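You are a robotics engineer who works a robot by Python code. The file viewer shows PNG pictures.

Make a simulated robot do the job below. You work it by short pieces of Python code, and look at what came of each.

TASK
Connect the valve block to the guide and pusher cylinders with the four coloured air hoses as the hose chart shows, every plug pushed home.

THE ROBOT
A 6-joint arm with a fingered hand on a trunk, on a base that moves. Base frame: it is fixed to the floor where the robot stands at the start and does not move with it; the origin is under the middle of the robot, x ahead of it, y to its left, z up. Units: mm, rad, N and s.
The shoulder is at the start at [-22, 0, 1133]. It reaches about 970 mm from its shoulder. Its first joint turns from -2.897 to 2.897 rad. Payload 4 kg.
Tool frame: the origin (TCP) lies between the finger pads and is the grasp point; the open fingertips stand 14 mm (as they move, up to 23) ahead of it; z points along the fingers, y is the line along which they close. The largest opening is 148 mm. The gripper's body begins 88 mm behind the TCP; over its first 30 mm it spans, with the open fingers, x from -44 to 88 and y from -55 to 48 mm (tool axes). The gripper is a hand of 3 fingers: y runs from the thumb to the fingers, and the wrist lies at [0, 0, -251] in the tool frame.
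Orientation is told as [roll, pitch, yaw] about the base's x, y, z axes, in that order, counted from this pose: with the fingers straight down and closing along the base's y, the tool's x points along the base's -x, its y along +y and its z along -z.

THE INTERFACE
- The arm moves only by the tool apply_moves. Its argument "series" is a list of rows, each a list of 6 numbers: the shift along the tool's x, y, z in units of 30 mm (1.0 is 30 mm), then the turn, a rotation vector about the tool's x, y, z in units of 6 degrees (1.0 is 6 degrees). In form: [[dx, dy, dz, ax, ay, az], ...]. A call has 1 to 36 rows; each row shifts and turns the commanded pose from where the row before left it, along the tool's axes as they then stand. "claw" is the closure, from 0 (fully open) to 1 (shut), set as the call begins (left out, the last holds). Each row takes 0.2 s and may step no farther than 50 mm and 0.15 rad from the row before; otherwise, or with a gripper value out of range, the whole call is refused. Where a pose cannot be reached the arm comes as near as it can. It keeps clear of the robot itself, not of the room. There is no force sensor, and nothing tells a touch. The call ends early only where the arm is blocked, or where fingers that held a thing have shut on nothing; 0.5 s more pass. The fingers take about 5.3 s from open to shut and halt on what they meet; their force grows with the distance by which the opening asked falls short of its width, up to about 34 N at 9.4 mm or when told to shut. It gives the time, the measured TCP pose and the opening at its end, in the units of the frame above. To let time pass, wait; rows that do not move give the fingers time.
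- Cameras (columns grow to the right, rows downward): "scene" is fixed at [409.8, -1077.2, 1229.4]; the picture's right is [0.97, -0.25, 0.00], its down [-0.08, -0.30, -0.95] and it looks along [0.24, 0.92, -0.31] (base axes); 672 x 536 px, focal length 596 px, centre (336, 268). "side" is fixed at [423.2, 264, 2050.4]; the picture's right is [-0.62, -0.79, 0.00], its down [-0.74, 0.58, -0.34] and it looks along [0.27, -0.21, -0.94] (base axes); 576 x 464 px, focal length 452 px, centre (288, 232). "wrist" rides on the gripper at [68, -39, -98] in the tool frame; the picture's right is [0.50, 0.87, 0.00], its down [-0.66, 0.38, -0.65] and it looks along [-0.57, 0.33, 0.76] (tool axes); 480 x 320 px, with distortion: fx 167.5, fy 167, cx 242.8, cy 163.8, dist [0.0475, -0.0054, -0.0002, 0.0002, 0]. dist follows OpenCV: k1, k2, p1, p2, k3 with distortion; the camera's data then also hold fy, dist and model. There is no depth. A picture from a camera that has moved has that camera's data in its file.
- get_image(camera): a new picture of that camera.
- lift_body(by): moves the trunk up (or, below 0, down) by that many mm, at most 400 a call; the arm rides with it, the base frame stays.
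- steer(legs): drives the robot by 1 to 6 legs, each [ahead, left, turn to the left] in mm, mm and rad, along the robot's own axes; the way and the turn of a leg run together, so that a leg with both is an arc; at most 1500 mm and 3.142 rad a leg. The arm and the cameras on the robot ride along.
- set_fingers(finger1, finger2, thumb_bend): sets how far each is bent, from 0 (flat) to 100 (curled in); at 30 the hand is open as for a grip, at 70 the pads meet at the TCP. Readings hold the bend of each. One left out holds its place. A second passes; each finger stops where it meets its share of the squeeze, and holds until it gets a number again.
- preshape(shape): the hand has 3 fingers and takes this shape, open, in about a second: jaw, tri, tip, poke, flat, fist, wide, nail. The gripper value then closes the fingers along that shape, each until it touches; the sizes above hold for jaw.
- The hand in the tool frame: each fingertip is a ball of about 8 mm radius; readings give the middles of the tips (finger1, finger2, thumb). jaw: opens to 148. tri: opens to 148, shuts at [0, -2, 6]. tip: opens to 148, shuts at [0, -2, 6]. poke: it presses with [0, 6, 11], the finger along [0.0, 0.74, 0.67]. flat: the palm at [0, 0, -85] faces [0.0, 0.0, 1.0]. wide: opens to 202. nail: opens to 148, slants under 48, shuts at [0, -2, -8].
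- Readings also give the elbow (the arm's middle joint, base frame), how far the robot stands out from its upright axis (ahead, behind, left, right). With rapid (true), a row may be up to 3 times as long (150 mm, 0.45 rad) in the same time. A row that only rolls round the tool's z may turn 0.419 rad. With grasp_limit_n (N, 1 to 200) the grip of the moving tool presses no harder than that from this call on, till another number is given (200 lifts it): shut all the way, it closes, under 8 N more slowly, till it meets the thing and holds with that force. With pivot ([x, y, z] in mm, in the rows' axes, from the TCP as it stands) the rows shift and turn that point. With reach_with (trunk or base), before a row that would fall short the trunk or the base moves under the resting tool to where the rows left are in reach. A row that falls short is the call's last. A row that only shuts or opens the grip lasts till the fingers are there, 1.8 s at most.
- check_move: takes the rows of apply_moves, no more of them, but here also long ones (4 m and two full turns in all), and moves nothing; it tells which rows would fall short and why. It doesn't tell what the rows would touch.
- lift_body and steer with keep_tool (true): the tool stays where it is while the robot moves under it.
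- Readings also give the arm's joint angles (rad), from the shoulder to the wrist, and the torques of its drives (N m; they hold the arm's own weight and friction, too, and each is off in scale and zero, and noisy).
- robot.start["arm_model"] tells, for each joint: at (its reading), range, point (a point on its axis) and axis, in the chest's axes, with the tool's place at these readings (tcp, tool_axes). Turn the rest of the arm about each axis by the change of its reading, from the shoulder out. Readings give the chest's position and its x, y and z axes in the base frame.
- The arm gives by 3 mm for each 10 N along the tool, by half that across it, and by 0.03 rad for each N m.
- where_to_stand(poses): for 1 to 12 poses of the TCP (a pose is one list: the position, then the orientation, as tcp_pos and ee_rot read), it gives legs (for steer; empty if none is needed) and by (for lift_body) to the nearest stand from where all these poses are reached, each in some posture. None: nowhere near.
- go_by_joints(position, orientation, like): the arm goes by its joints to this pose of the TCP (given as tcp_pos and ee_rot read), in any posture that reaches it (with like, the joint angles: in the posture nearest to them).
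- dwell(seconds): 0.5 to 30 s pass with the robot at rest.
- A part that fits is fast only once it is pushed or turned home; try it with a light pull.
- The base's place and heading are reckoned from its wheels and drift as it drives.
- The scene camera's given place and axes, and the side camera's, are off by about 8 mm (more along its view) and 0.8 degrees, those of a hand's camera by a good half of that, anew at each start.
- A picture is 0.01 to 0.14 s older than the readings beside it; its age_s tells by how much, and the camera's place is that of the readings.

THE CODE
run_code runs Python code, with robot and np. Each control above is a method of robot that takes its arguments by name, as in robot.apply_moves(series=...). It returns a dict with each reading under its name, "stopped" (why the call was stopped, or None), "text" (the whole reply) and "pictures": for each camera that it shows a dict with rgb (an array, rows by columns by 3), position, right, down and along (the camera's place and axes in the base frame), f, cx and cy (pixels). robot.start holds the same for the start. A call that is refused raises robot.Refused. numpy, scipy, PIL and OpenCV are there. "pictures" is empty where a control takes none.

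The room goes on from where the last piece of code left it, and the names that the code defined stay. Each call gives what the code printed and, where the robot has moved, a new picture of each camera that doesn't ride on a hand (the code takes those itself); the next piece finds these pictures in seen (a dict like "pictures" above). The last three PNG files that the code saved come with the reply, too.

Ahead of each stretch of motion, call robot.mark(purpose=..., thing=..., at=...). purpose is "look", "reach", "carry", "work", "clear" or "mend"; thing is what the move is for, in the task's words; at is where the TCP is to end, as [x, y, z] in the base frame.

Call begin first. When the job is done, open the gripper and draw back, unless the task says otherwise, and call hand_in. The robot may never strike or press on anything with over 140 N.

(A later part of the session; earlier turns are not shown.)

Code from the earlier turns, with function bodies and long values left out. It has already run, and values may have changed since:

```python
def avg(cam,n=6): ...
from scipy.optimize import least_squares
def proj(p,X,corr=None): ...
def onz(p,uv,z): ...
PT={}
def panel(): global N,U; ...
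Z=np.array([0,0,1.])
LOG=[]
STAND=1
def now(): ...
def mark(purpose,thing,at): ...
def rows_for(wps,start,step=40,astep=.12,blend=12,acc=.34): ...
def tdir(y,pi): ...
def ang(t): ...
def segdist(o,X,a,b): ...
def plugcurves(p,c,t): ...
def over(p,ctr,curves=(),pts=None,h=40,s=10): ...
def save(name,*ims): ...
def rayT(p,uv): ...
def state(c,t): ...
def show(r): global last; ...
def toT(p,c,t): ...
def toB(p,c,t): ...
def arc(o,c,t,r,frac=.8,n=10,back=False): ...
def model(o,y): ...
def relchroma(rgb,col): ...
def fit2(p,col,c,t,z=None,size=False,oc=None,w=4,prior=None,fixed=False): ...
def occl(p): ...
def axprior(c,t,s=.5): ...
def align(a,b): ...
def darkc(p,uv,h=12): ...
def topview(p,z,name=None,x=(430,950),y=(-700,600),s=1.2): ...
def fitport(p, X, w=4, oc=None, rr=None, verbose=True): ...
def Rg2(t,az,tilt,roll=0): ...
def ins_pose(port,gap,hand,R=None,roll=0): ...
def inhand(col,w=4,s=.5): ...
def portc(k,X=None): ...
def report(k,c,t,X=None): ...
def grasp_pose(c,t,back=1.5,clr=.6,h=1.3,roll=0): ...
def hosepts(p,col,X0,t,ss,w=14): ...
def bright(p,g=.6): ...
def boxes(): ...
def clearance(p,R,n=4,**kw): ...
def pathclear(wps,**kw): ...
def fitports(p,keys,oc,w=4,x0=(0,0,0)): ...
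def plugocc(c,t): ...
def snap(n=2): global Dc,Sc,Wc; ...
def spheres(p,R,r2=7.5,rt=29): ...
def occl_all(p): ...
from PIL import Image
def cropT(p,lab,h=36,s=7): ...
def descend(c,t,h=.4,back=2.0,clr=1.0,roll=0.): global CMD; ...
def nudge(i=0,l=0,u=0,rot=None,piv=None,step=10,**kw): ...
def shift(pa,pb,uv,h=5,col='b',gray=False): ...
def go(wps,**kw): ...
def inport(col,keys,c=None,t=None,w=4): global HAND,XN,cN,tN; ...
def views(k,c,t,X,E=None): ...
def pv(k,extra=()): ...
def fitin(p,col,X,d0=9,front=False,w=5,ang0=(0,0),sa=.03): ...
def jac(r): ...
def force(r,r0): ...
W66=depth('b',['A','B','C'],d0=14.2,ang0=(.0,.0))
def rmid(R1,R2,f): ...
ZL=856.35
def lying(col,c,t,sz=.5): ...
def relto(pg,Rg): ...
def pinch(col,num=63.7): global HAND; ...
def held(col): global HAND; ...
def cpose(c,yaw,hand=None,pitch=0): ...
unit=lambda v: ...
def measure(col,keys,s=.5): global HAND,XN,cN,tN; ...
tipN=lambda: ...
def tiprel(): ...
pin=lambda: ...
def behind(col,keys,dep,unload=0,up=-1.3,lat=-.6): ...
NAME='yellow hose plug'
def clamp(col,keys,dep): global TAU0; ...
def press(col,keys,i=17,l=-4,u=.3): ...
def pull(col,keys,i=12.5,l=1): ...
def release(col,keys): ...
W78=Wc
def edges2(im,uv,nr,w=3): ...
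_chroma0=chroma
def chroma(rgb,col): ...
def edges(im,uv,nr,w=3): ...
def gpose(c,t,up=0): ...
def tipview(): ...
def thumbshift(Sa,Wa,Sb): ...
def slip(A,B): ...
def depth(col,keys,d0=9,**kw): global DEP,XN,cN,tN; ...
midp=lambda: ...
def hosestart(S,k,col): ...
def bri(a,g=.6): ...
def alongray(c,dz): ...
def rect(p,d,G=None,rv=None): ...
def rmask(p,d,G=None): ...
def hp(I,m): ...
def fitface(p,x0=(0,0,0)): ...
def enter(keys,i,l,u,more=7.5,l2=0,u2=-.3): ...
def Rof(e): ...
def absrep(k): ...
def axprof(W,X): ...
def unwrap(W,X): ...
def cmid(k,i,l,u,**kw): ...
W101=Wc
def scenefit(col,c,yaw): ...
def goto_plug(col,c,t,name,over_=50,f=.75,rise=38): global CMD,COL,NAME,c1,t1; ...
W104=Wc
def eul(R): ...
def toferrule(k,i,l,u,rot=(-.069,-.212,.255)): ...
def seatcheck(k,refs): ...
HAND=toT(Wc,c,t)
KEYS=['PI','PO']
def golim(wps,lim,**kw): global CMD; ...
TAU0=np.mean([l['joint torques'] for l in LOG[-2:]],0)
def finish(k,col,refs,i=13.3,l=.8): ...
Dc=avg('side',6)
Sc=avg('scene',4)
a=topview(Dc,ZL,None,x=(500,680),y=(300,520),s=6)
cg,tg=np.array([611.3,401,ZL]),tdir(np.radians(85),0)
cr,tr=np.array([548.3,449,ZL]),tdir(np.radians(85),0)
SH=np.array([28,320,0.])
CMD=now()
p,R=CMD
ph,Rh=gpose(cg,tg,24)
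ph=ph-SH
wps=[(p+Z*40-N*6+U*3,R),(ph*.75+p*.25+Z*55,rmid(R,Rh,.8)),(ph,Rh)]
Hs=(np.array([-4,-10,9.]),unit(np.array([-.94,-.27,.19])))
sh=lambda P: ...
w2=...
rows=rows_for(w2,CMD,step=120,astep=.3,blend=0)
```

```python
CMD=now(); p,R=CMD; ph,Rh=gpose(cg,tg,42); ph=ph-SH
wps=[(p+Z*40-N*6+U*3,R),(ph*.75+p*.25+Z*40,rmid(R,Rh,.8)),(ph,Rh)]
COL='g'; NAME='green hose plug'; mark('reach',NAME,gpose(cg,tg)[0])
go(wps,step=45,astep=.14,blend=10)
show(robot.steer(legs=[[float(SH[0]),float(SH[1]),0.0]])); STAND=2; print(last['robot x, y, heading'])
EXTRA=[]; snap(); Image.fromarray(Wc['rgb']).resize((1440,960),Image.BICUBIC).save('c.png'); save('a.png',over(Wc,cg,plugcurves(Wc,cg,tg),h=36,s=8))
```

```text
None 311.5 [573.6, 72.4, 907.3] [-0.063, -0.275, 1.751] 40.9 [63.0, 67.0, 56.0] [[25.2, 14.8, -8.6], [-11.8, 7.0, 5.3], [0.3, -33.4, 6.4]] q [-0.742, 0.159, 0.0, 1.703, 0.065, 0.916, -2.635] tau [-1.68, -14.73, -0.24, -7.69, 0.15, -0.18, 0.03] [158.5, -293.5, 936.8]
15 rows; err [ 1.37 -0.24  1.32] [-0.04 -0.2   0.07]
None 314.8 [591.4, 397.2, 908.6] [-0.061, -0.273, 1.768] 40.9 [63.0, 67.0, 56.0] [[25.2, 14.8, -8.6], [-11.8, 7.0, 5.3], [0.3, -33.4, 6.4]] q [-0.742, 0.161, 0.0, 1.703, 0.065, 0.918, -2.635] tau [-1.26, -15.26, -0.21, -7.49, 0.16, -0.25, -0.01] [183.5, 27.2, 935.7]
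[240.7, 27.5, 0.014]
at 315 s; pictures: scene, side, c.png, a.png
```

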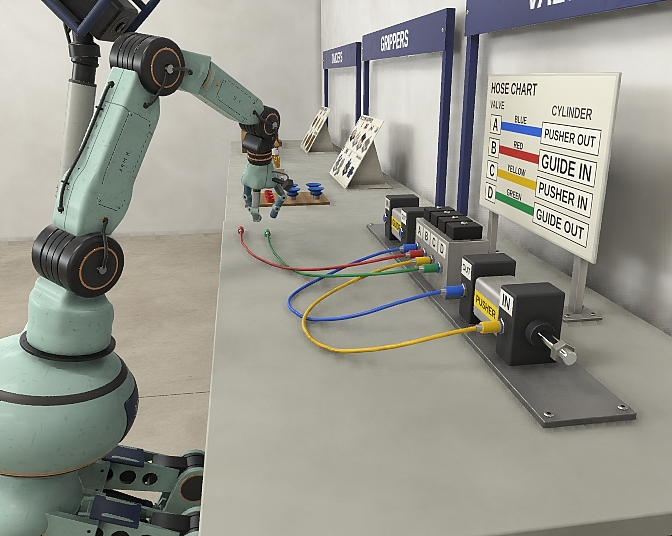

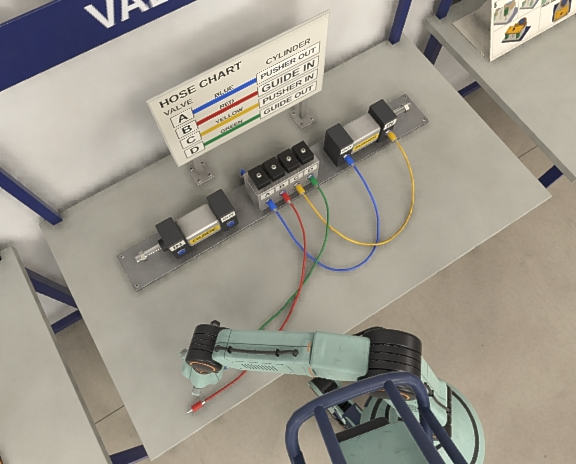

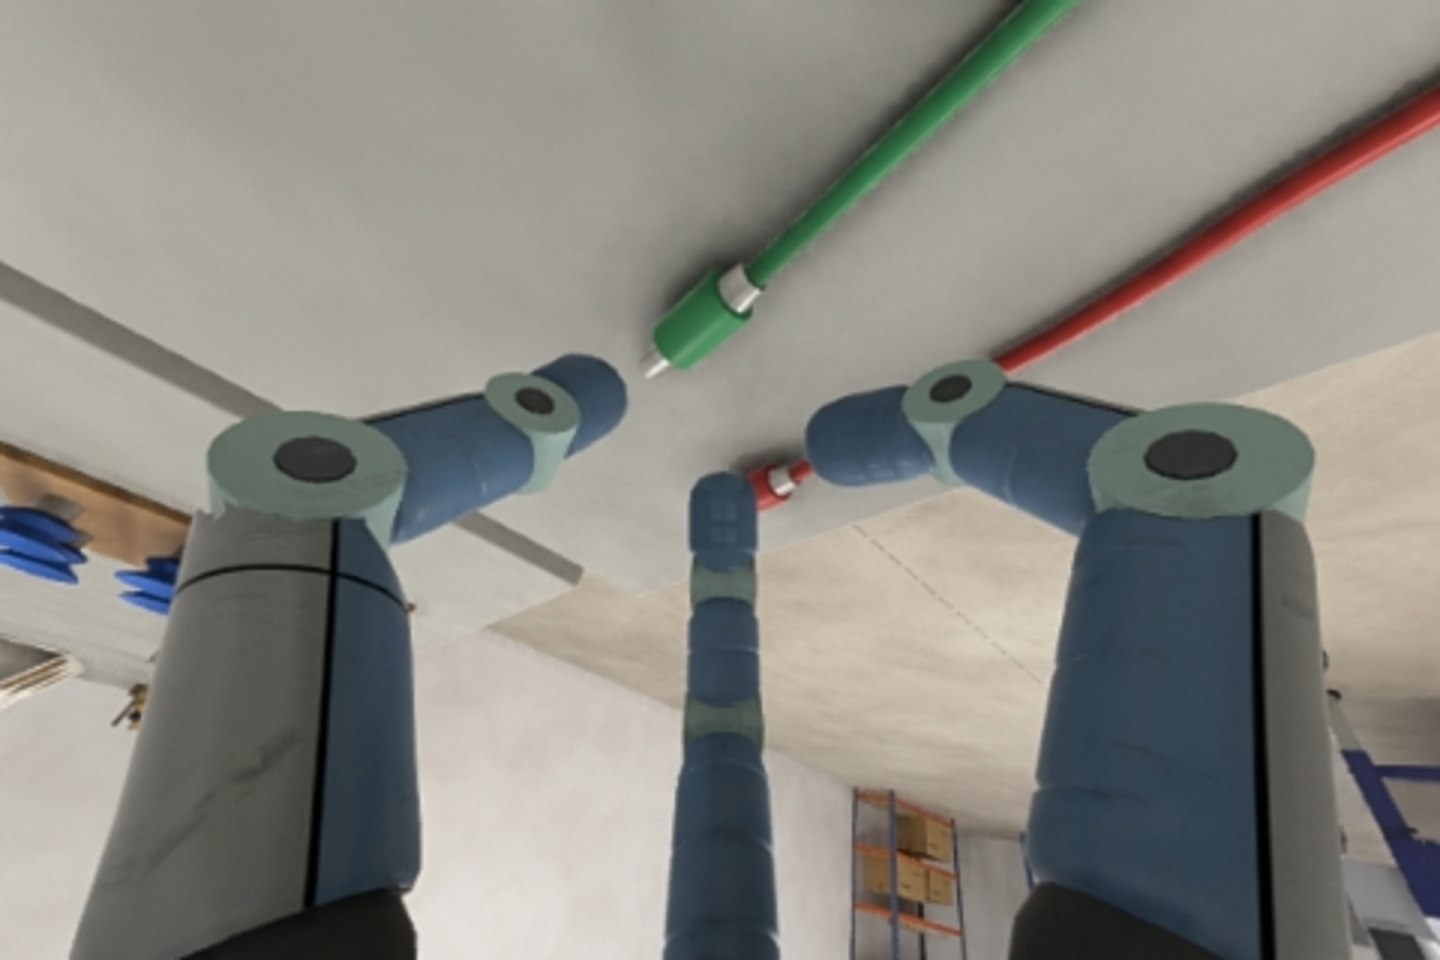

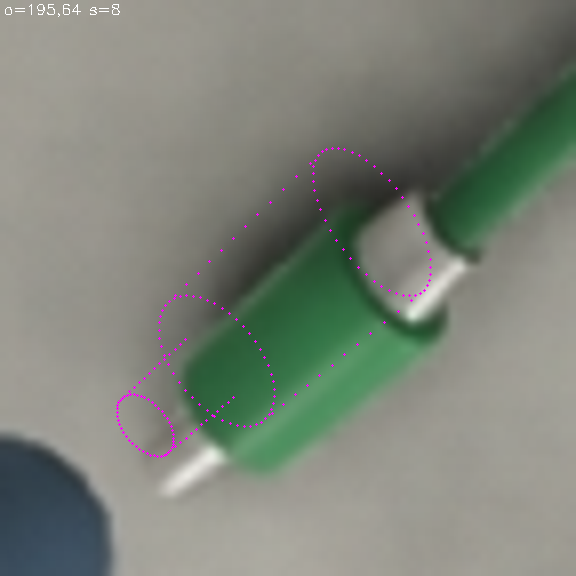

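```python
CMD=now()
c0=onz(Wc,np.array([195+313/8,64+338/8]),ZL); print(c0-cg)
c1,t1=lying('g',c0,tg)
GC=np.array([-3.9,-13.4,9.9])
go([relto(*gpose(c1,t1,14))],step=15)
show(robot.set_fingers(finger2=70.3,thumb_bend=57))
c1,t1=lying('g',c1,t1,sz=1.5)
```

```text
[-4.61  2.35  0.  ]
plug g [606.7  402.47 858.95] [86.16 -0.  ] [ 8.  25.4] n 39 rms px 0.12 sd [0.14 0.44 0.54] [0.43 0.11]
plug g [606.57 402.94 858.37] [86.2  0. ] [ 8.  25.4] n 40 rms px 0.13 sd [0.13 0.41 0.51] [0.43 0.11]
tips rel plug (fwd,left,up) [array([-36.1 ,  23.57,  50.59]), array([ 4.03, 25.43, 47.68]), array([  2.93, -16.7 ,  45.84])]
in tool free [ 11.49 -13.78  49.11] fused (array([ 11.18, -13.7 ,  49.79]), array([-0.93, -0.24,  0.28]))
None 316.0 [594.6, 395.0, 879.2] [-0.061, -0.273, 1.779] 40.9 [63.0, 67.0, 56.0] [[25.2, 14.8, -8.6], [-11.8, 7.0, 5.3], [0.3, -33.4, 6.4]] q [-0.721, 0.19, 0.0, 1.745, 0.082, 0.85, -2.677] tau [-1.16, -15.67, -0.13, -7.16, 0.13, -0.29, 0.01] [183.5, 26.8, 935.7]
4 rows; err [-0.96 -0.15 -1.36] [-0.12 -0.04  0.27]
None 316.8 [594.6, 395.1, 879.4] [-0.061, -0.273, 1.779] 40.9 [63.0, 70.0, 56.0] [[25.2, 14.8, -8.6], [-6.3, 4.3, 6.5], [0.3, -33.4, 6.4]] q [-0.721, 0.19, 0.0, 1.745, 0.08, 0.85, -2.677] tau [-1.29, -15.84, -0.23, -7.17, 0.13, -0.24, 0.0] [183.5, 26.8, 935.7]
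plug g [606.23 402.6  857.9 ] [86.18  0.  ] [ 8.  25.4] n 35 rms px 0.1 sd [0.19 0.59 0.5 ] [0.4  0.11]
plug g [606.18 402.76 857.76] [86.14  0.  ] [ 8.  25.4] n 35 rms px 0.12 sd [0.19 0.58 0.49] [0.4  0.11]
tips rel plug (fwd,left,up) [array([-39.1 ,  20.05,  21.8 ]), array([-3.08, 18.33, 16.32]), array([  0.36, -19.79,  16.81])]
in tool free [  0.11 -13.27  22.58] fused (array([ -0.01, -13.24,  22.76]), array([-0.93, -0.25,  0.27]))
at 317 s; pictures: scene, side, a.png
```

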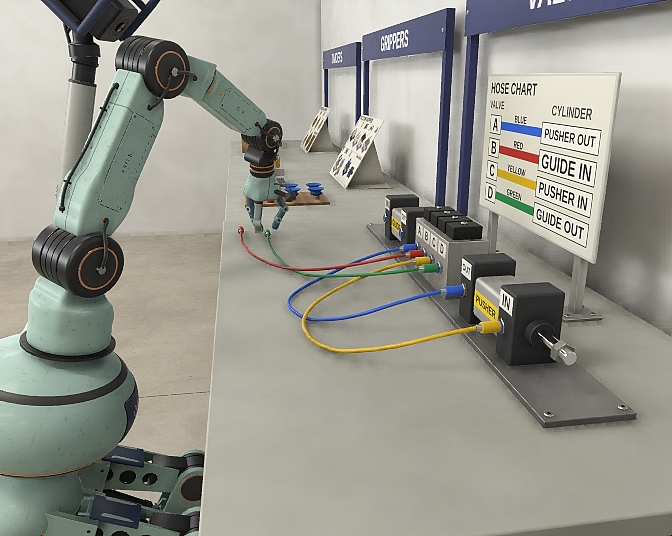

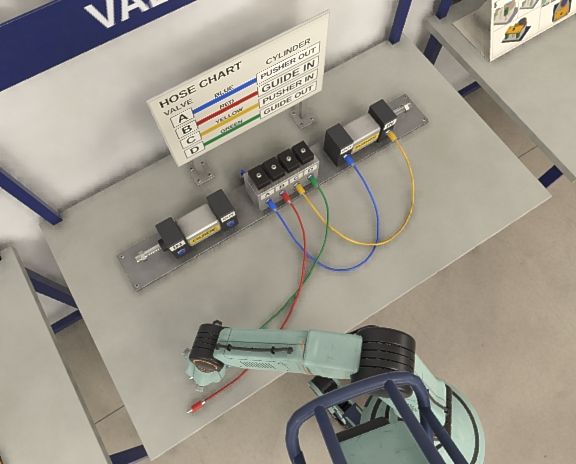

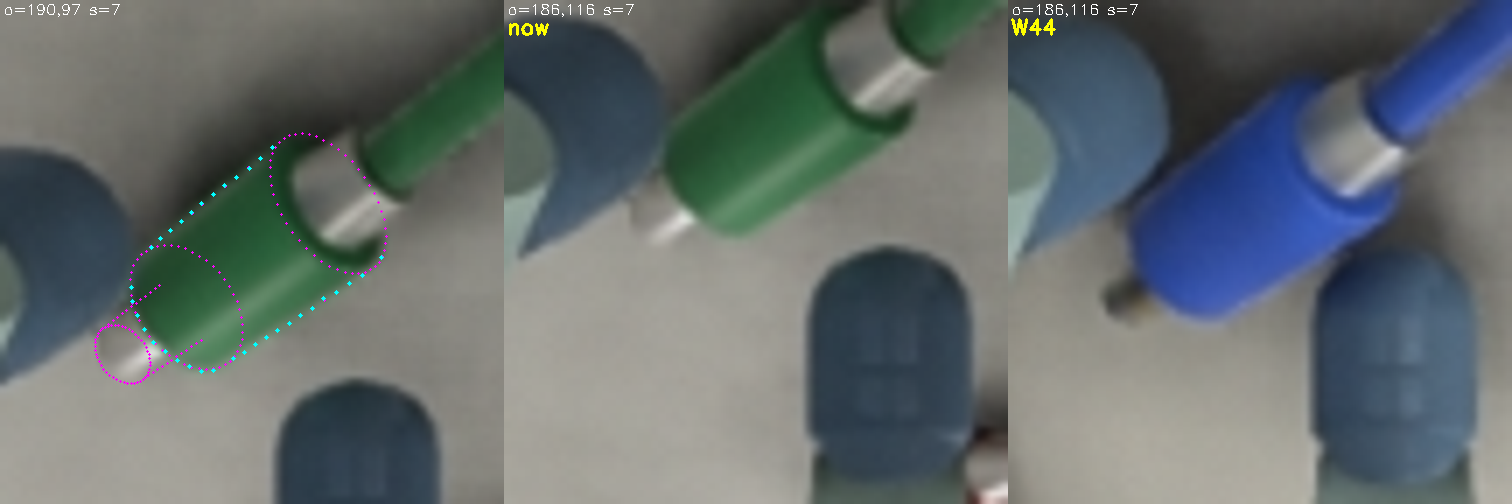

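```python
GC=np.array([-3.8,-13.3,10.7]); TAU0=np.mean([l['joint torques'] for l in LOG[-2:]],0); W113=Wc
go([relto(*gpose(c1,t1))],step=8); c1,t1=lying('g',c1,t1,sz=3); print(force(last,TAU0),'avg z',(last['tcp_pos'][2]+now()[0][2])/2)
```

```text
None 317.9 [595.2, 393.8, 868.5] [-0.051, -0.279, 1.767] 40.9 [63.0, 70.0, 56.0] [[25.2, 14.8, -8.6], [-6.3, 4.3, 6.5], [0.3, -33.4, 6.4]] q [-0.71, 0.208, 0.0, 1.754, 0.094, 0.829, -2.686] tau [-1.24, -15.8, -0.39, -7.54, 0.19, -0.26, -0.03] [183.6, 26.8, 935.7]
4 rows; err [ 1.26 -1.24 -0.23] [0.01 0.29 0.09]
plug g [607.39 401.79 857.63] [86.39 -0.01] [ 8.  25.4] n 38 rms px 0.13 sd [0.18 0.54 0.39] [0.39 0.11]
plug g [607.36 401.89 857.56] [86.38 -0.01] [ 8.  25.4] n 38 rms px 0.13 sd [0.18 0.52 0.38] [0.38 0.11]
tips rel plug (fwd,left,up) [array([-39.39,  18.63,  10.26]), array([-3.37, 16.5 ,  4.91]), array([ -0.42, -21.66,   5.14])]
in tool free [ -3.93 -12.27  11.76] fused (array([ -4.02, -12.25,  11.85]), array([-0.93, -0.24,  0.28]))
[-0.07  0.08  0.75] avg z 867.8586805846151
at 318 s; pictures: scene, side, a.png
```

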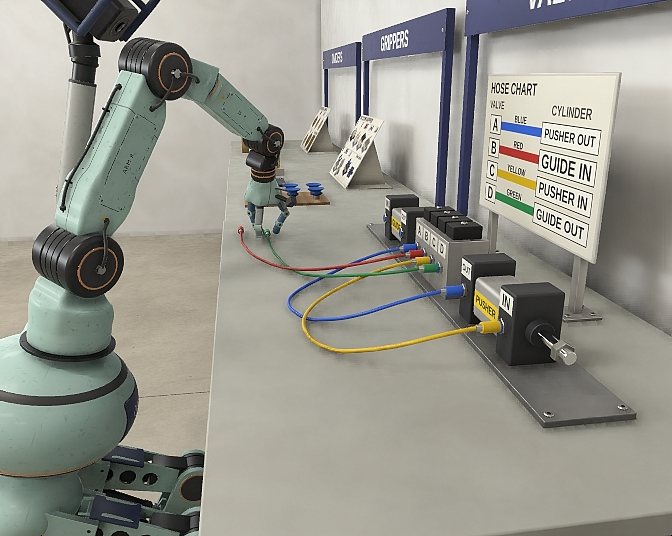

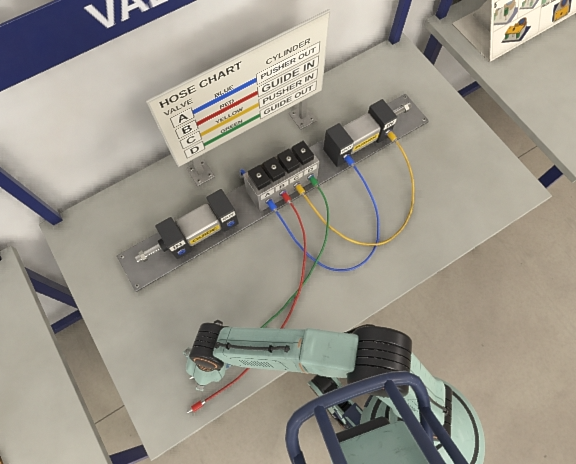

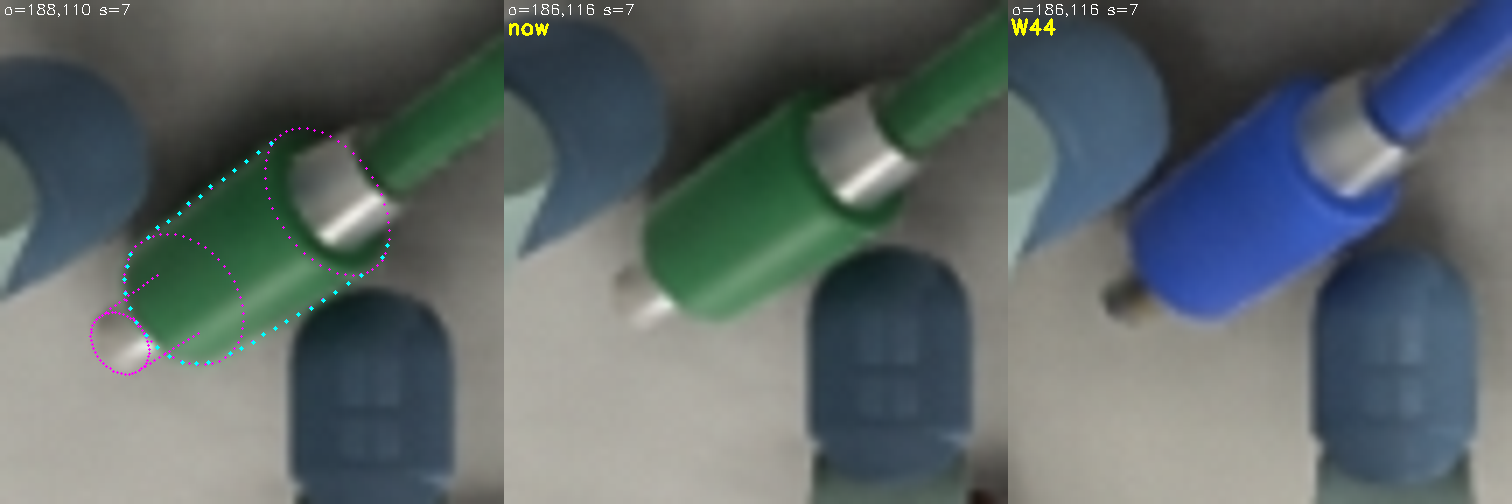

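```python
p,R=CMD; go([(p-Z*1.5+np.cross(Z,t1)*.6,R)],step=12); c1,t1=lying('g',c1,t1,sz=3); print(force(last,TAU0),'avg z',(last['tcp_pos'][2]+now()[0][2])/2)
```

```text
None 318.4 [594.7, 395.4, 864.8] [-0.052, -0.279, 1.765] 40.9 [63.0, 70.0, 56.0] [[25.2, 14.8, -8.6], [-6.3, 4.3, 6.5], [0.3, -33.4, 6.4]] q [-0.712, 0.208, 0.0, 1.759, 0.094, 0.822, -2.686] tau [-1.34, -15.9, -0.19, -7.01, 0.18, -0.27, -0.03] [183.5, 26.8, 935.7]
1 rows; err [ 0.76 -0.15 -0.28] [-0.04  0.2   0.1 ]
plug g [607.17 402.56 857.97] [86.37 -0.01] [ 8.  25.4] n 39 rms px 0.14 sd [0.16 0.5  0.36] [0.39 0.12]
plug g [607.18 402.58 857.96] [86.34 -0.01] [ 8.  25.4] n 39 rms px 0.14 sd [0.16 0.49 0.36] [0.39 0.12]
tips rel plug (fwd,left,up) [array([-39.03,  19.54,   8.31]), array([-3.01, 17.44,  2.94]), array([ -0.01, -20.71,   3.24])]
in tool free [ -3.96 -13.16   9.86] fused (array([ -3.97, -13.17,   9.87]), array([-0.93, -0.24,  0.28]))
[-0.23  0.17 -0.13] avg z 865.232276035144
at 318 s; pictures: scene, side, a.png
```

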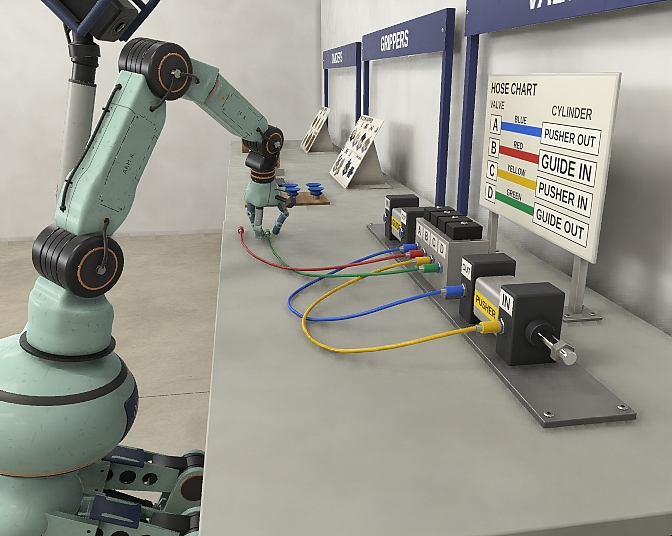

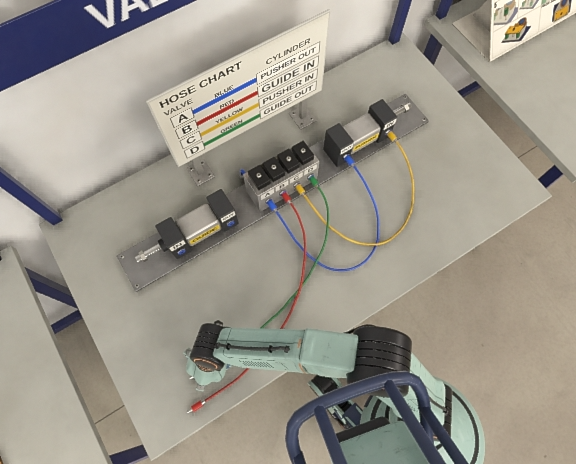

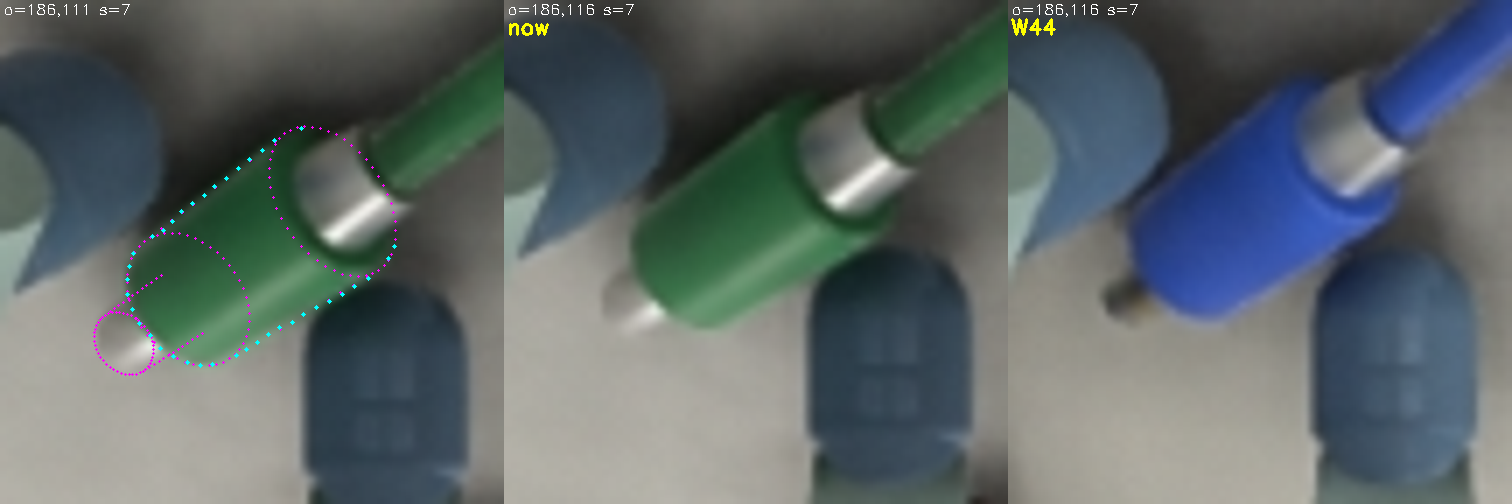

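```python
W114=Wc; pinch('g'); print(force(last,TAU0))
```

```text
None 319.7 [594.7, 395.3, 865.0] [-0.052, -0.279, 1.765] 29.4 [63.0, 68.0, 65.0] [[25.2, 14.8, -8.6], [-8.2, 7.1, 6.5], [0.2, -19.4, 5.2]] q [-0.712, 0.208, 0.0, 1.759, 0.094, 0.822, -2.686] tau [-1.21, -15.54, -0.17, -6.97, 0.17, -0.21, 0.01] [183.5, 26.8, 935.7]
plug g [600.66 402.02 858.25] [84.58 -2.66] [ 8.  25.4] n 20 rms px 0.1 sd [0.41 0.78 0.66] [1.09 1.49]
plug g [600.76 401.83 858.39] [84.63 -2.71] [ 8.  25.4] n 21 rms px 0.11 sd [0.46 0.86 0.73] [1.08 1.48]
tips rel plug (fwd,left,up) [array([-38.69,  12.04,   6.27]), array([-1.44, 14.23,  3.03]), array([ -2.36, -13.58,   3.34])]
HAND (array([-4.63, -6.77,  9.47]), array([-0.91, -0.27,  0.32])) tcp moved [-0.01 -0.11  0.2 ] d 27.829840100151493
[-0.27  0.06 -0.35]
at 320 s; pictures: scene, side, a.png
```

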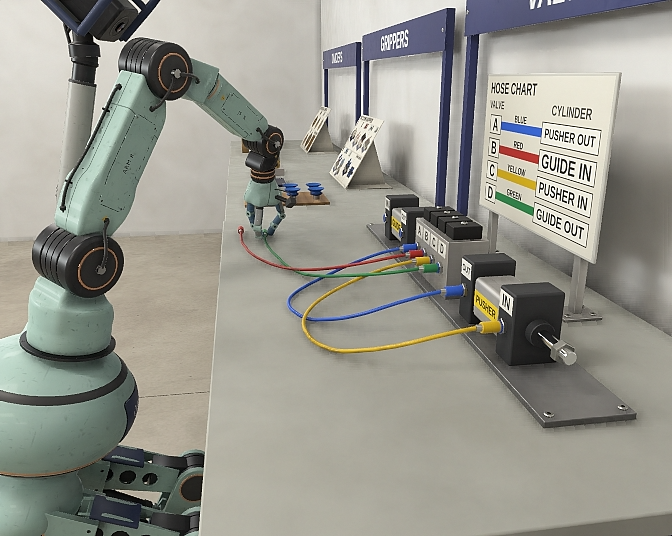

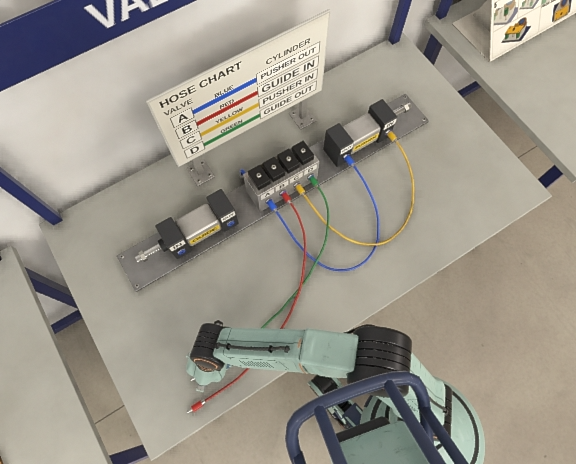

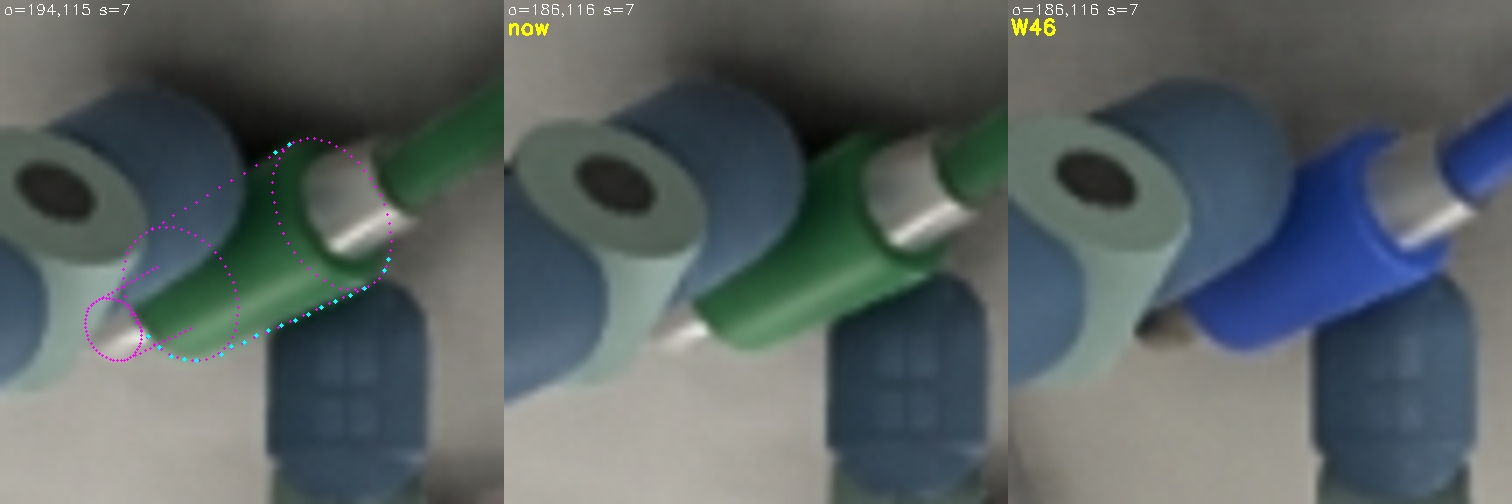

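```python
Wa=Wc; CMD=now()
mark('carry',NAME+' to GUIDE OUT',ins_pose(PT['GO'],2,HAND)[0])
p,R=CMD; go([(p+Z*12+np.array([2,-3,0]),R)],step=6)
snap(); c,t,E=inhand('g',w=5,s=.5); slip(Wa,Wc); print(force(last,TAU0))
save('a.png',over(Wc,c,plugcurves(Wc,c,t),E,h=36,s=7),cropT(Wc,'now'),cropT(Wa,'before'))
```

```text
None 321.0 [596.8, 391.5, 877.1] [-0.05, -0.277, 1.766] 31.2 [63.0, 70.0, 62.0] [[25.2, 14.8, -8.6], [-7.5, 4.2, 6.0], [-0.2, -22.1, 5.7]] q [-0.709, 0.192, 0.0, 1.745, 0.094, 0.853, -2.686] tau [-1.1, -16.17, -0.2, -7.65, 0.12, -0.18, 0.0] [183.5, 26.8, 935.7]
5 rows; err [-0.48  0.92 -0.79] [ 0.02 -0.02  0.  ]
plug g [605.34 400.15 870.61] [83.99 -3.65] [ 8.  25.4] n 20 rms px 0.16 sd [0.47 0.82 0.75] [1.35 1.68]
tips rel plug (fwd,left,up) [array([-39.57,  14.62,   4.56]), array([-2.29, 14.23,  2.38]), array([ -1.64, -13.06,   2.12])]
in hand (array([-4.71, -9.9 ,  8.61]), array([-0.9 , -0.28,  0.34]))
rear shift: fwd mm 2.57 perp px (+ = up/left) -2.13
[-0.04 -0.61  1.48]
at 321 s; pictures: scene, side, a.png
```

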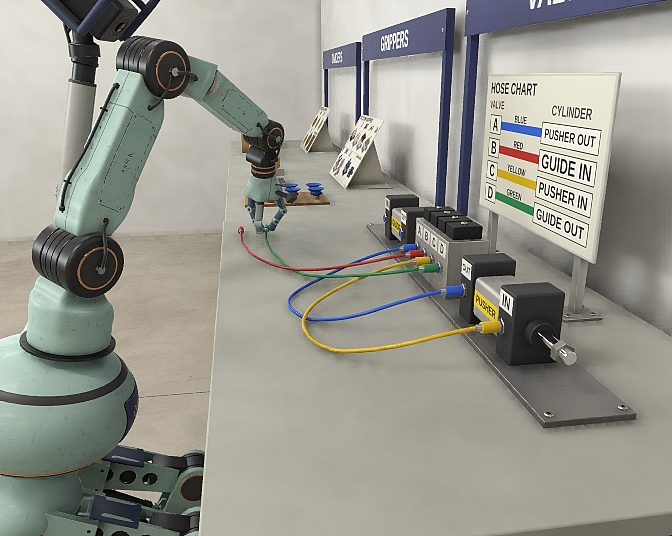

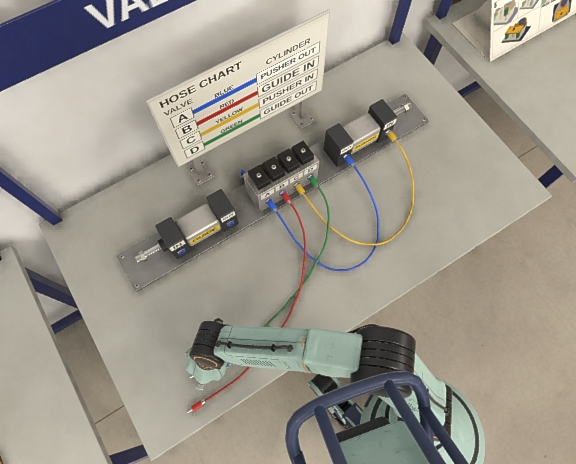

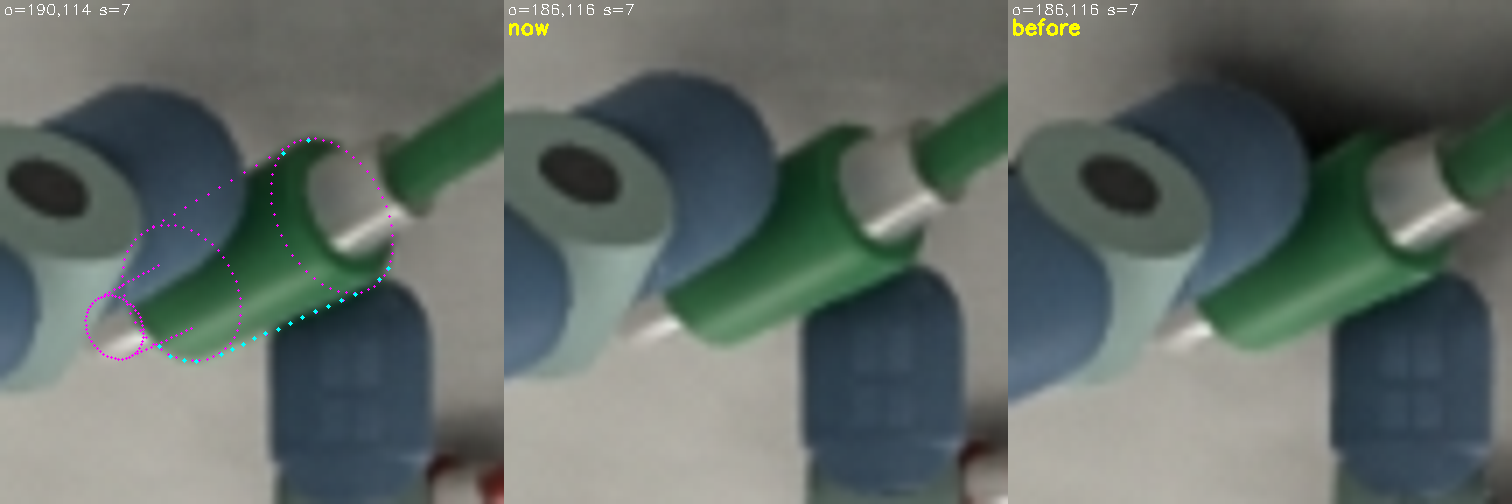

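```python
HAND=toT(Wc,c,t); CMD=now()
H2=(HAND[0],unit(np.array([-.92,-.30,.24])))
wps=[cpose([625,345,895],72,H2,pitch=2),cpose([675,255,910],47,H2),cpose([745,175,912],18,H2),cpose([793,129,912],0,H2),ins_pose(PT['GO']+[-3,1,1],13,H2)]
print(pathclear(wps,rt=23,r2=8)); print(robot.check_move(series=rows_for(wps,CMD,step=30,astep=.1,blend=10))['text'])
go(wps,step=30,astep=.1,blend=10)
KEYS=['GO','GI']; EXTRA=[]
snap(); save('a.png',*[over(Wc,PT[k],portc(k),h=30,s=10) for k in KEYS]); Image.fromarray(Wc['rgb']).resize((1440,960),Image.BICUBIC).save('c.png')
```

```text
(31.9, 'F2dip', 'GO')
every row is in reach
fingertips at the last pose, as now bent (base frame): [[788.0, 134.0, 921.0], [825.0, 132.0, 915.0], [823.0, 104.0, 915.0]]
None 325.3 [818.0, 127.4, 919.8] [-0.08, -0.231, 0.233] 31.2 [63.0, 70.0, 62.0] [[25.2, 14.8, -8.6], [-8.0, 2.4, 6.0], [-0.2, -22.1, 5.7]] q [-0.202, 0.293, 0.0, 1.381, -0.14, 1.019, -1.525] tau [-0.2, -19.02, -0.32, -8.02, -0.22, -0.33, -0.01] [183.4, 26.8, 935.7]
18 rows; err [1.39 0.08 0.63] [-0.36 -0.01  0.17]
at 325 s; pictures: scene, side, a.png, c.png
```

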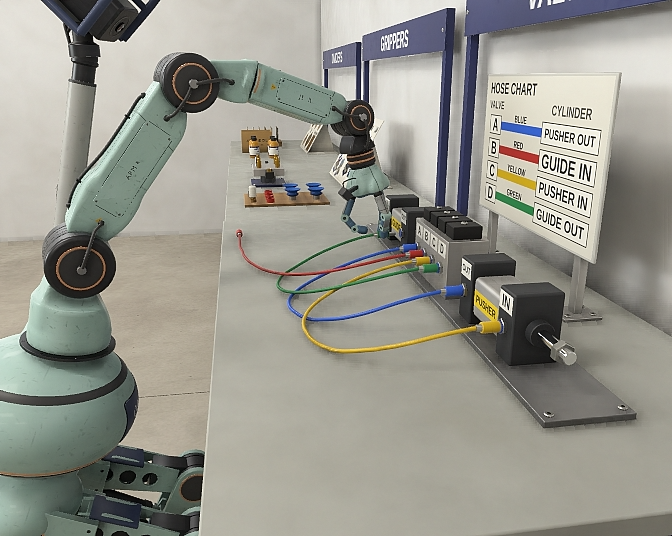

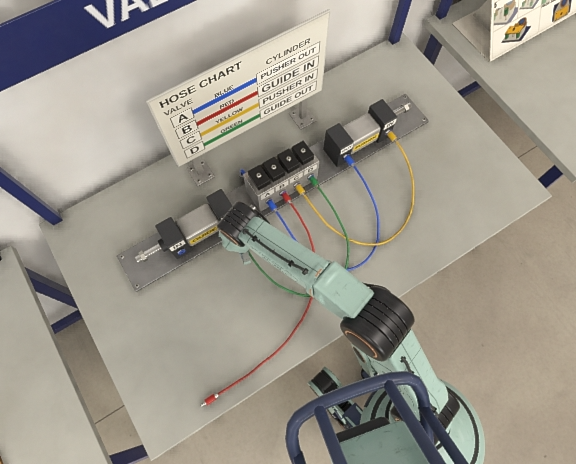

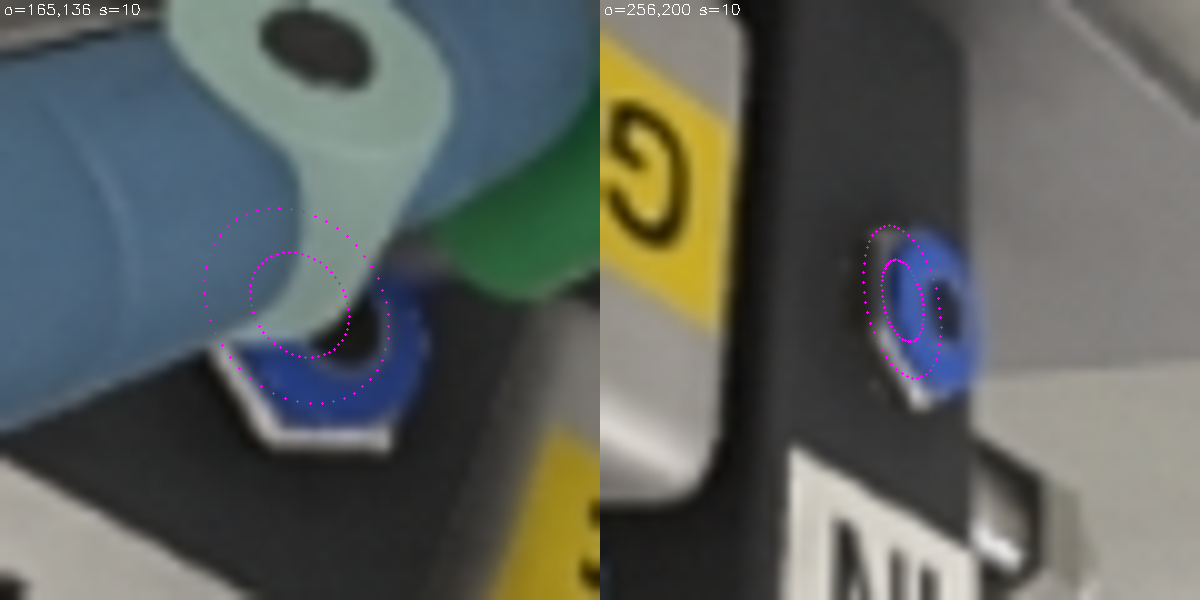

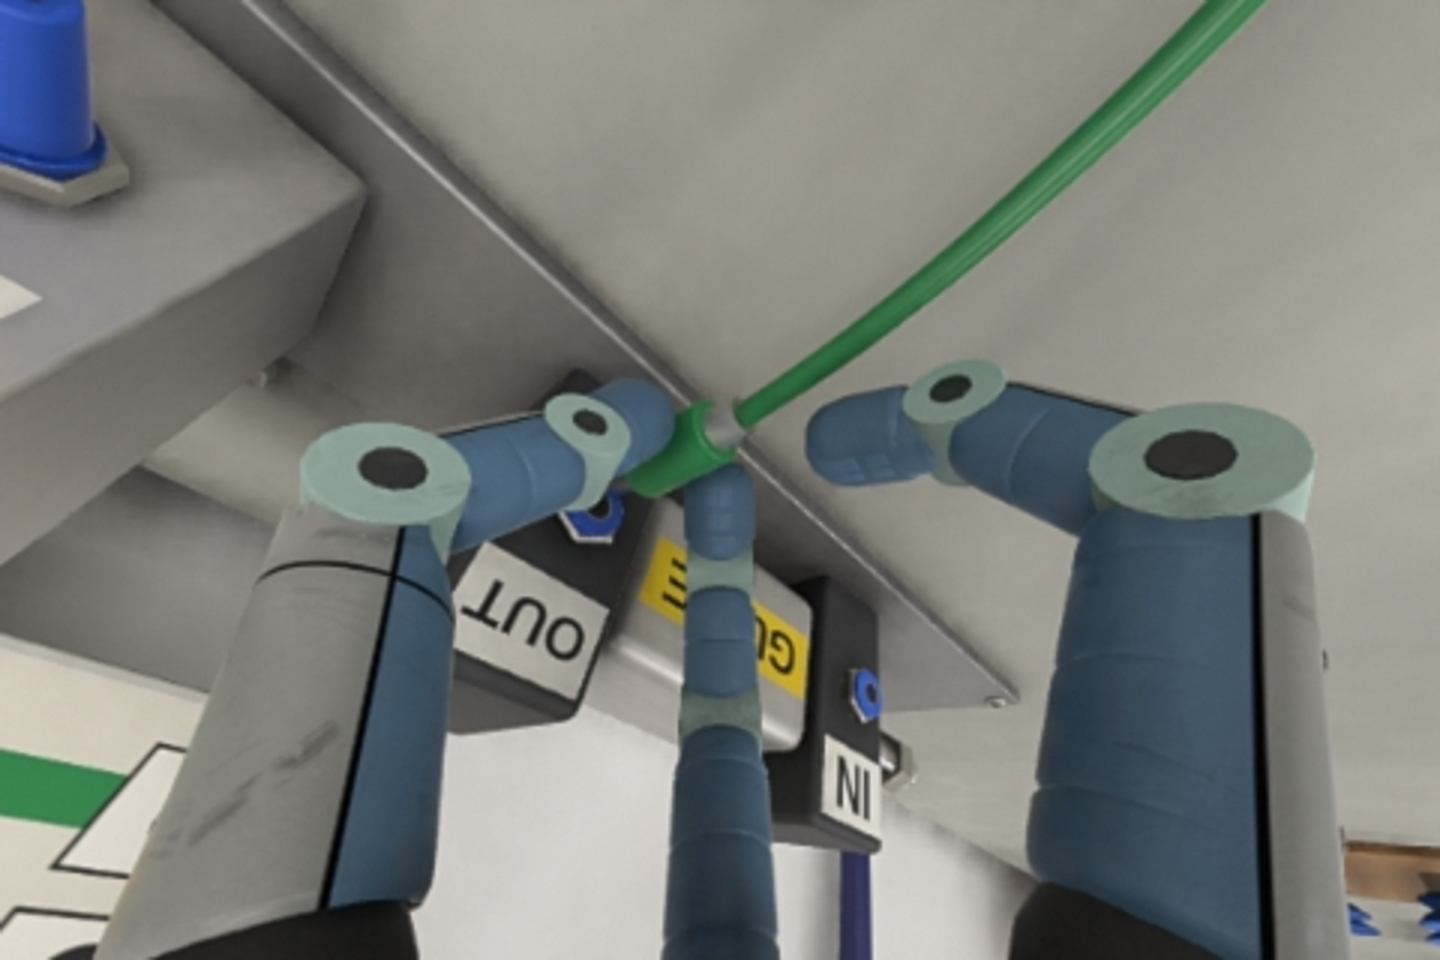

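```python
obs={'GO':np.array([165+33.8,136+31.8]),'GI':np.array([256+34.2,200+31.0])}
s=least_squares(lambda d:np.r_[np.concatenate([(proj(Wc,PT[k]+d)-u)/.3 for k,u in obs.items()]),(d-[-4,1.5,1])/[3,3,2]],np.zeros(3)); print(s.x,s.fun)
PT0={k:v.copy() for k,v in PT.items()}; OFF=s.x.copy(); _avg0=avg
def setoff(d):
    global OFF
    OFF=np.array(d,float)
    for k in PT: PT[k]=PT0[k]+OFF
def avg(cam,n=6):
    p=_avg0(cam,n)
    if cam!='wrist': p['position']=np.array(p['position'])+OFF
    return p
setoff(s.x); HAND=(HAND[0],unit(np.array([-.92,-.30,.24])))
measure('g',KEYS,s=.3); W115=Wc; save('c.png',cropT(Wc,'now'),cropT(W104,'W104'),over(Wc,PT['A'],portc('A'),h=28,s=9))
```

```text
[-3.72  2.51  1.3 ] [ 0.68 -1.04 -1.04  1.47  0.09  0.34  0.15]
plug g [828.1  117.66 911.88] [-8.7   1.76] [ 8.  25.4] n 19 rms px 0.17 sd [0.51 0.29 0.55] [1.33 1.94]
tips rel plug (fwd,left,up) [array([-40.1 ,  11.94,   9.63]), array([-2.38, 12.65,  2.86]), array([ -0.74, -13.  ,   3.31])]
in hand (array([ -4.97, -10.03,   9.2 ]), array([-0.91, -0.36,  0.21]))
ports shift (in,left,up) [-0.35  0.29  0.11] sd [0.26 0.19 0.27] n [12, 47] rms 0.53
tip rel port (in,left,up) [-10.02  -3.08   0.6 ] yaw,pitch off [-3.23  1.76]
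at 325 s; pictures: a.png, b.png, c.png
```

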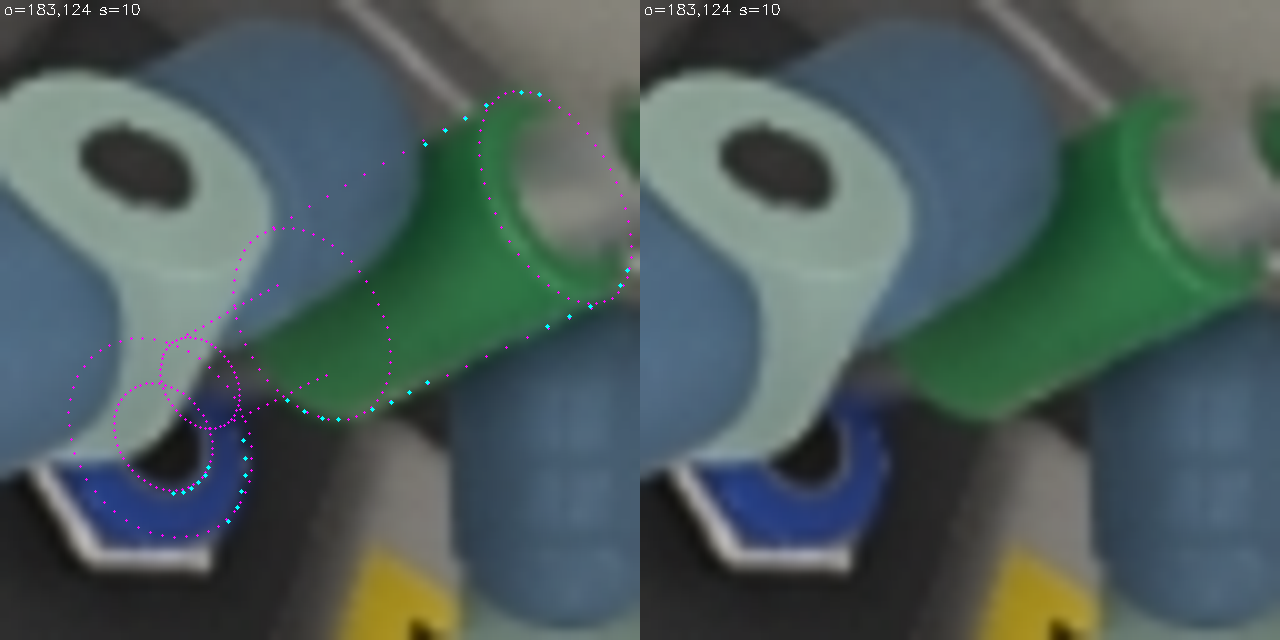

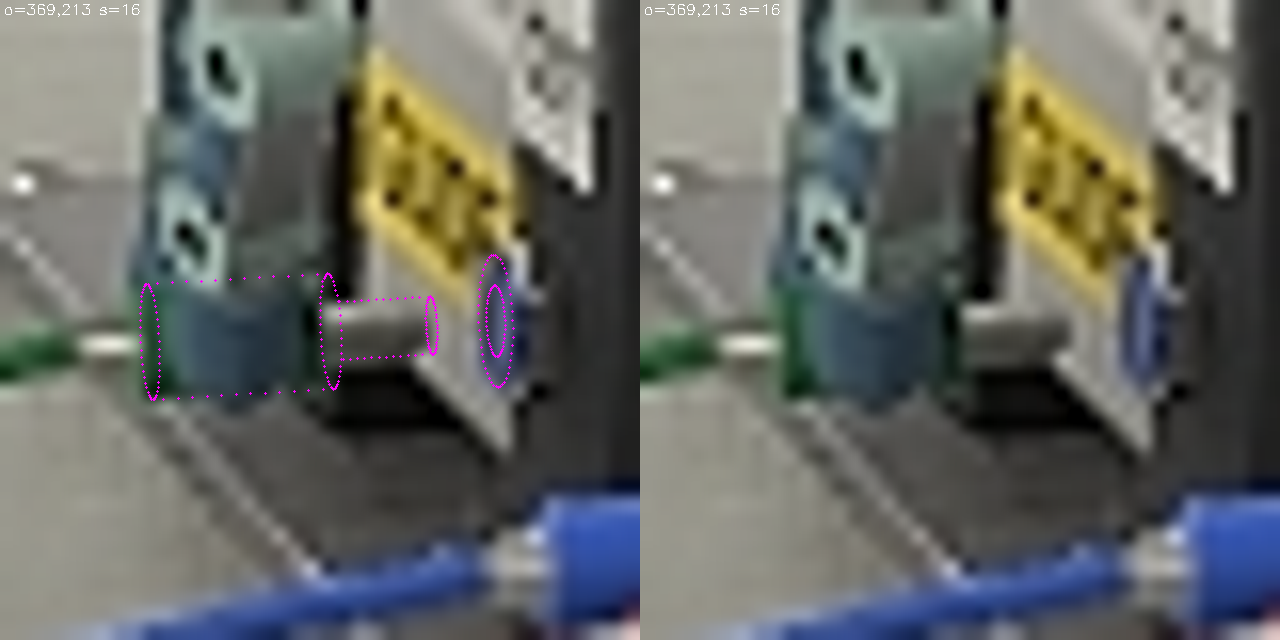

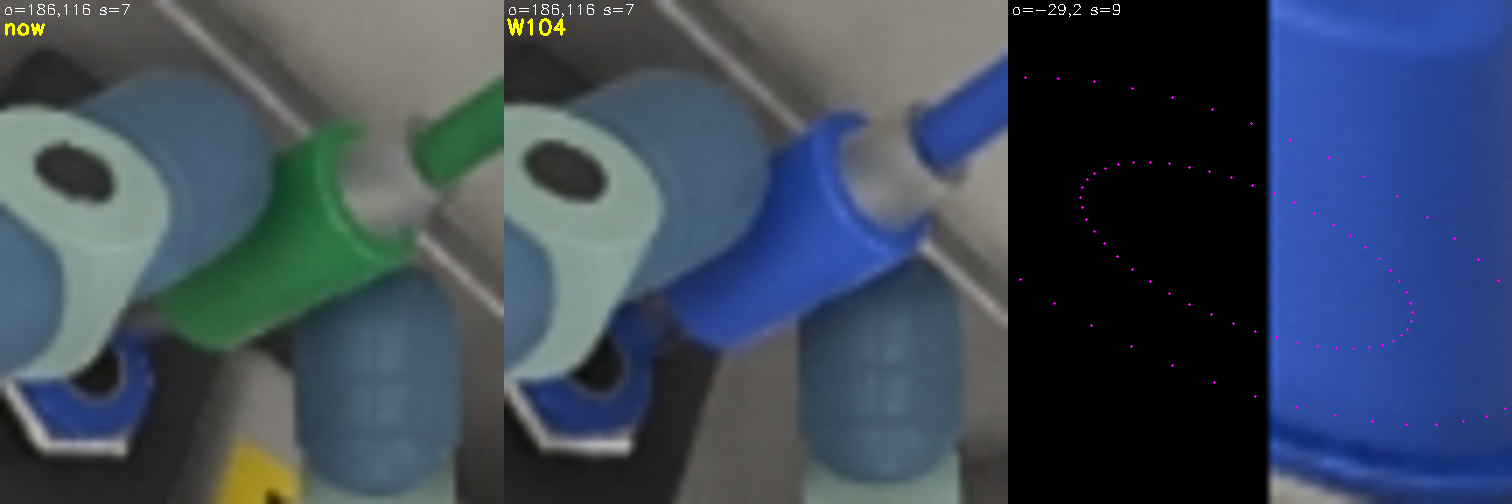

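```python
nudge(7.3,2.7,.1,rot=(0,0,2.2),piv=tipN(),step=12); measure('g',KEYS,s=.3)
```

```text
None 326.1 [824.5, 126.2, 917.8] [-0.081, -0.231, 0.264] 31.2 [63.0, 70.0, 62.0] [[25.2, 14.8, -8.6], [-8.0, 2.4, 6.0], [-0.2, -22.1, 5.7]] q [-0.195, 0.309, 0.0, 1.354, -0.129, 1.025, -1.571] tau [0.0, -19.85, -0.19, -8.07, -0.06, -0.25, 0.0] [183.6, 26.8, 935.7]
2 rows; err [-0.59  0.75 -0.14] [-0.3   0.   -0.06]
plug g [833.74 119.39 911.07] [-6.96  2.58] [ 8.  25.4] n 19 rms px 0.18 sd [0.4  0.26 0.45] [1.29 1.86]
tips rel plug (fwd,left,up) [array([-40.25,  11.62,  10.39]), array([-2.64, 12.49,  3.06]), array([ -0.89, -13.16,   3.45])]
in hand (array([-5.22, -9.97,  9.39]), array([-0.91, -0.36,  0.2 ]))
ports shift (in,left,up) [-2.54  0.86  0.27] sd [0.28 0.29 0.3 ] n [5, 48] rms 0.45
tip rel port (in,left,up) [-2.36 -0.59  0.01] yaw,pitch off [-1.48  2.58]
at 326 s; pictures: scene, side, a.png, b.png
```

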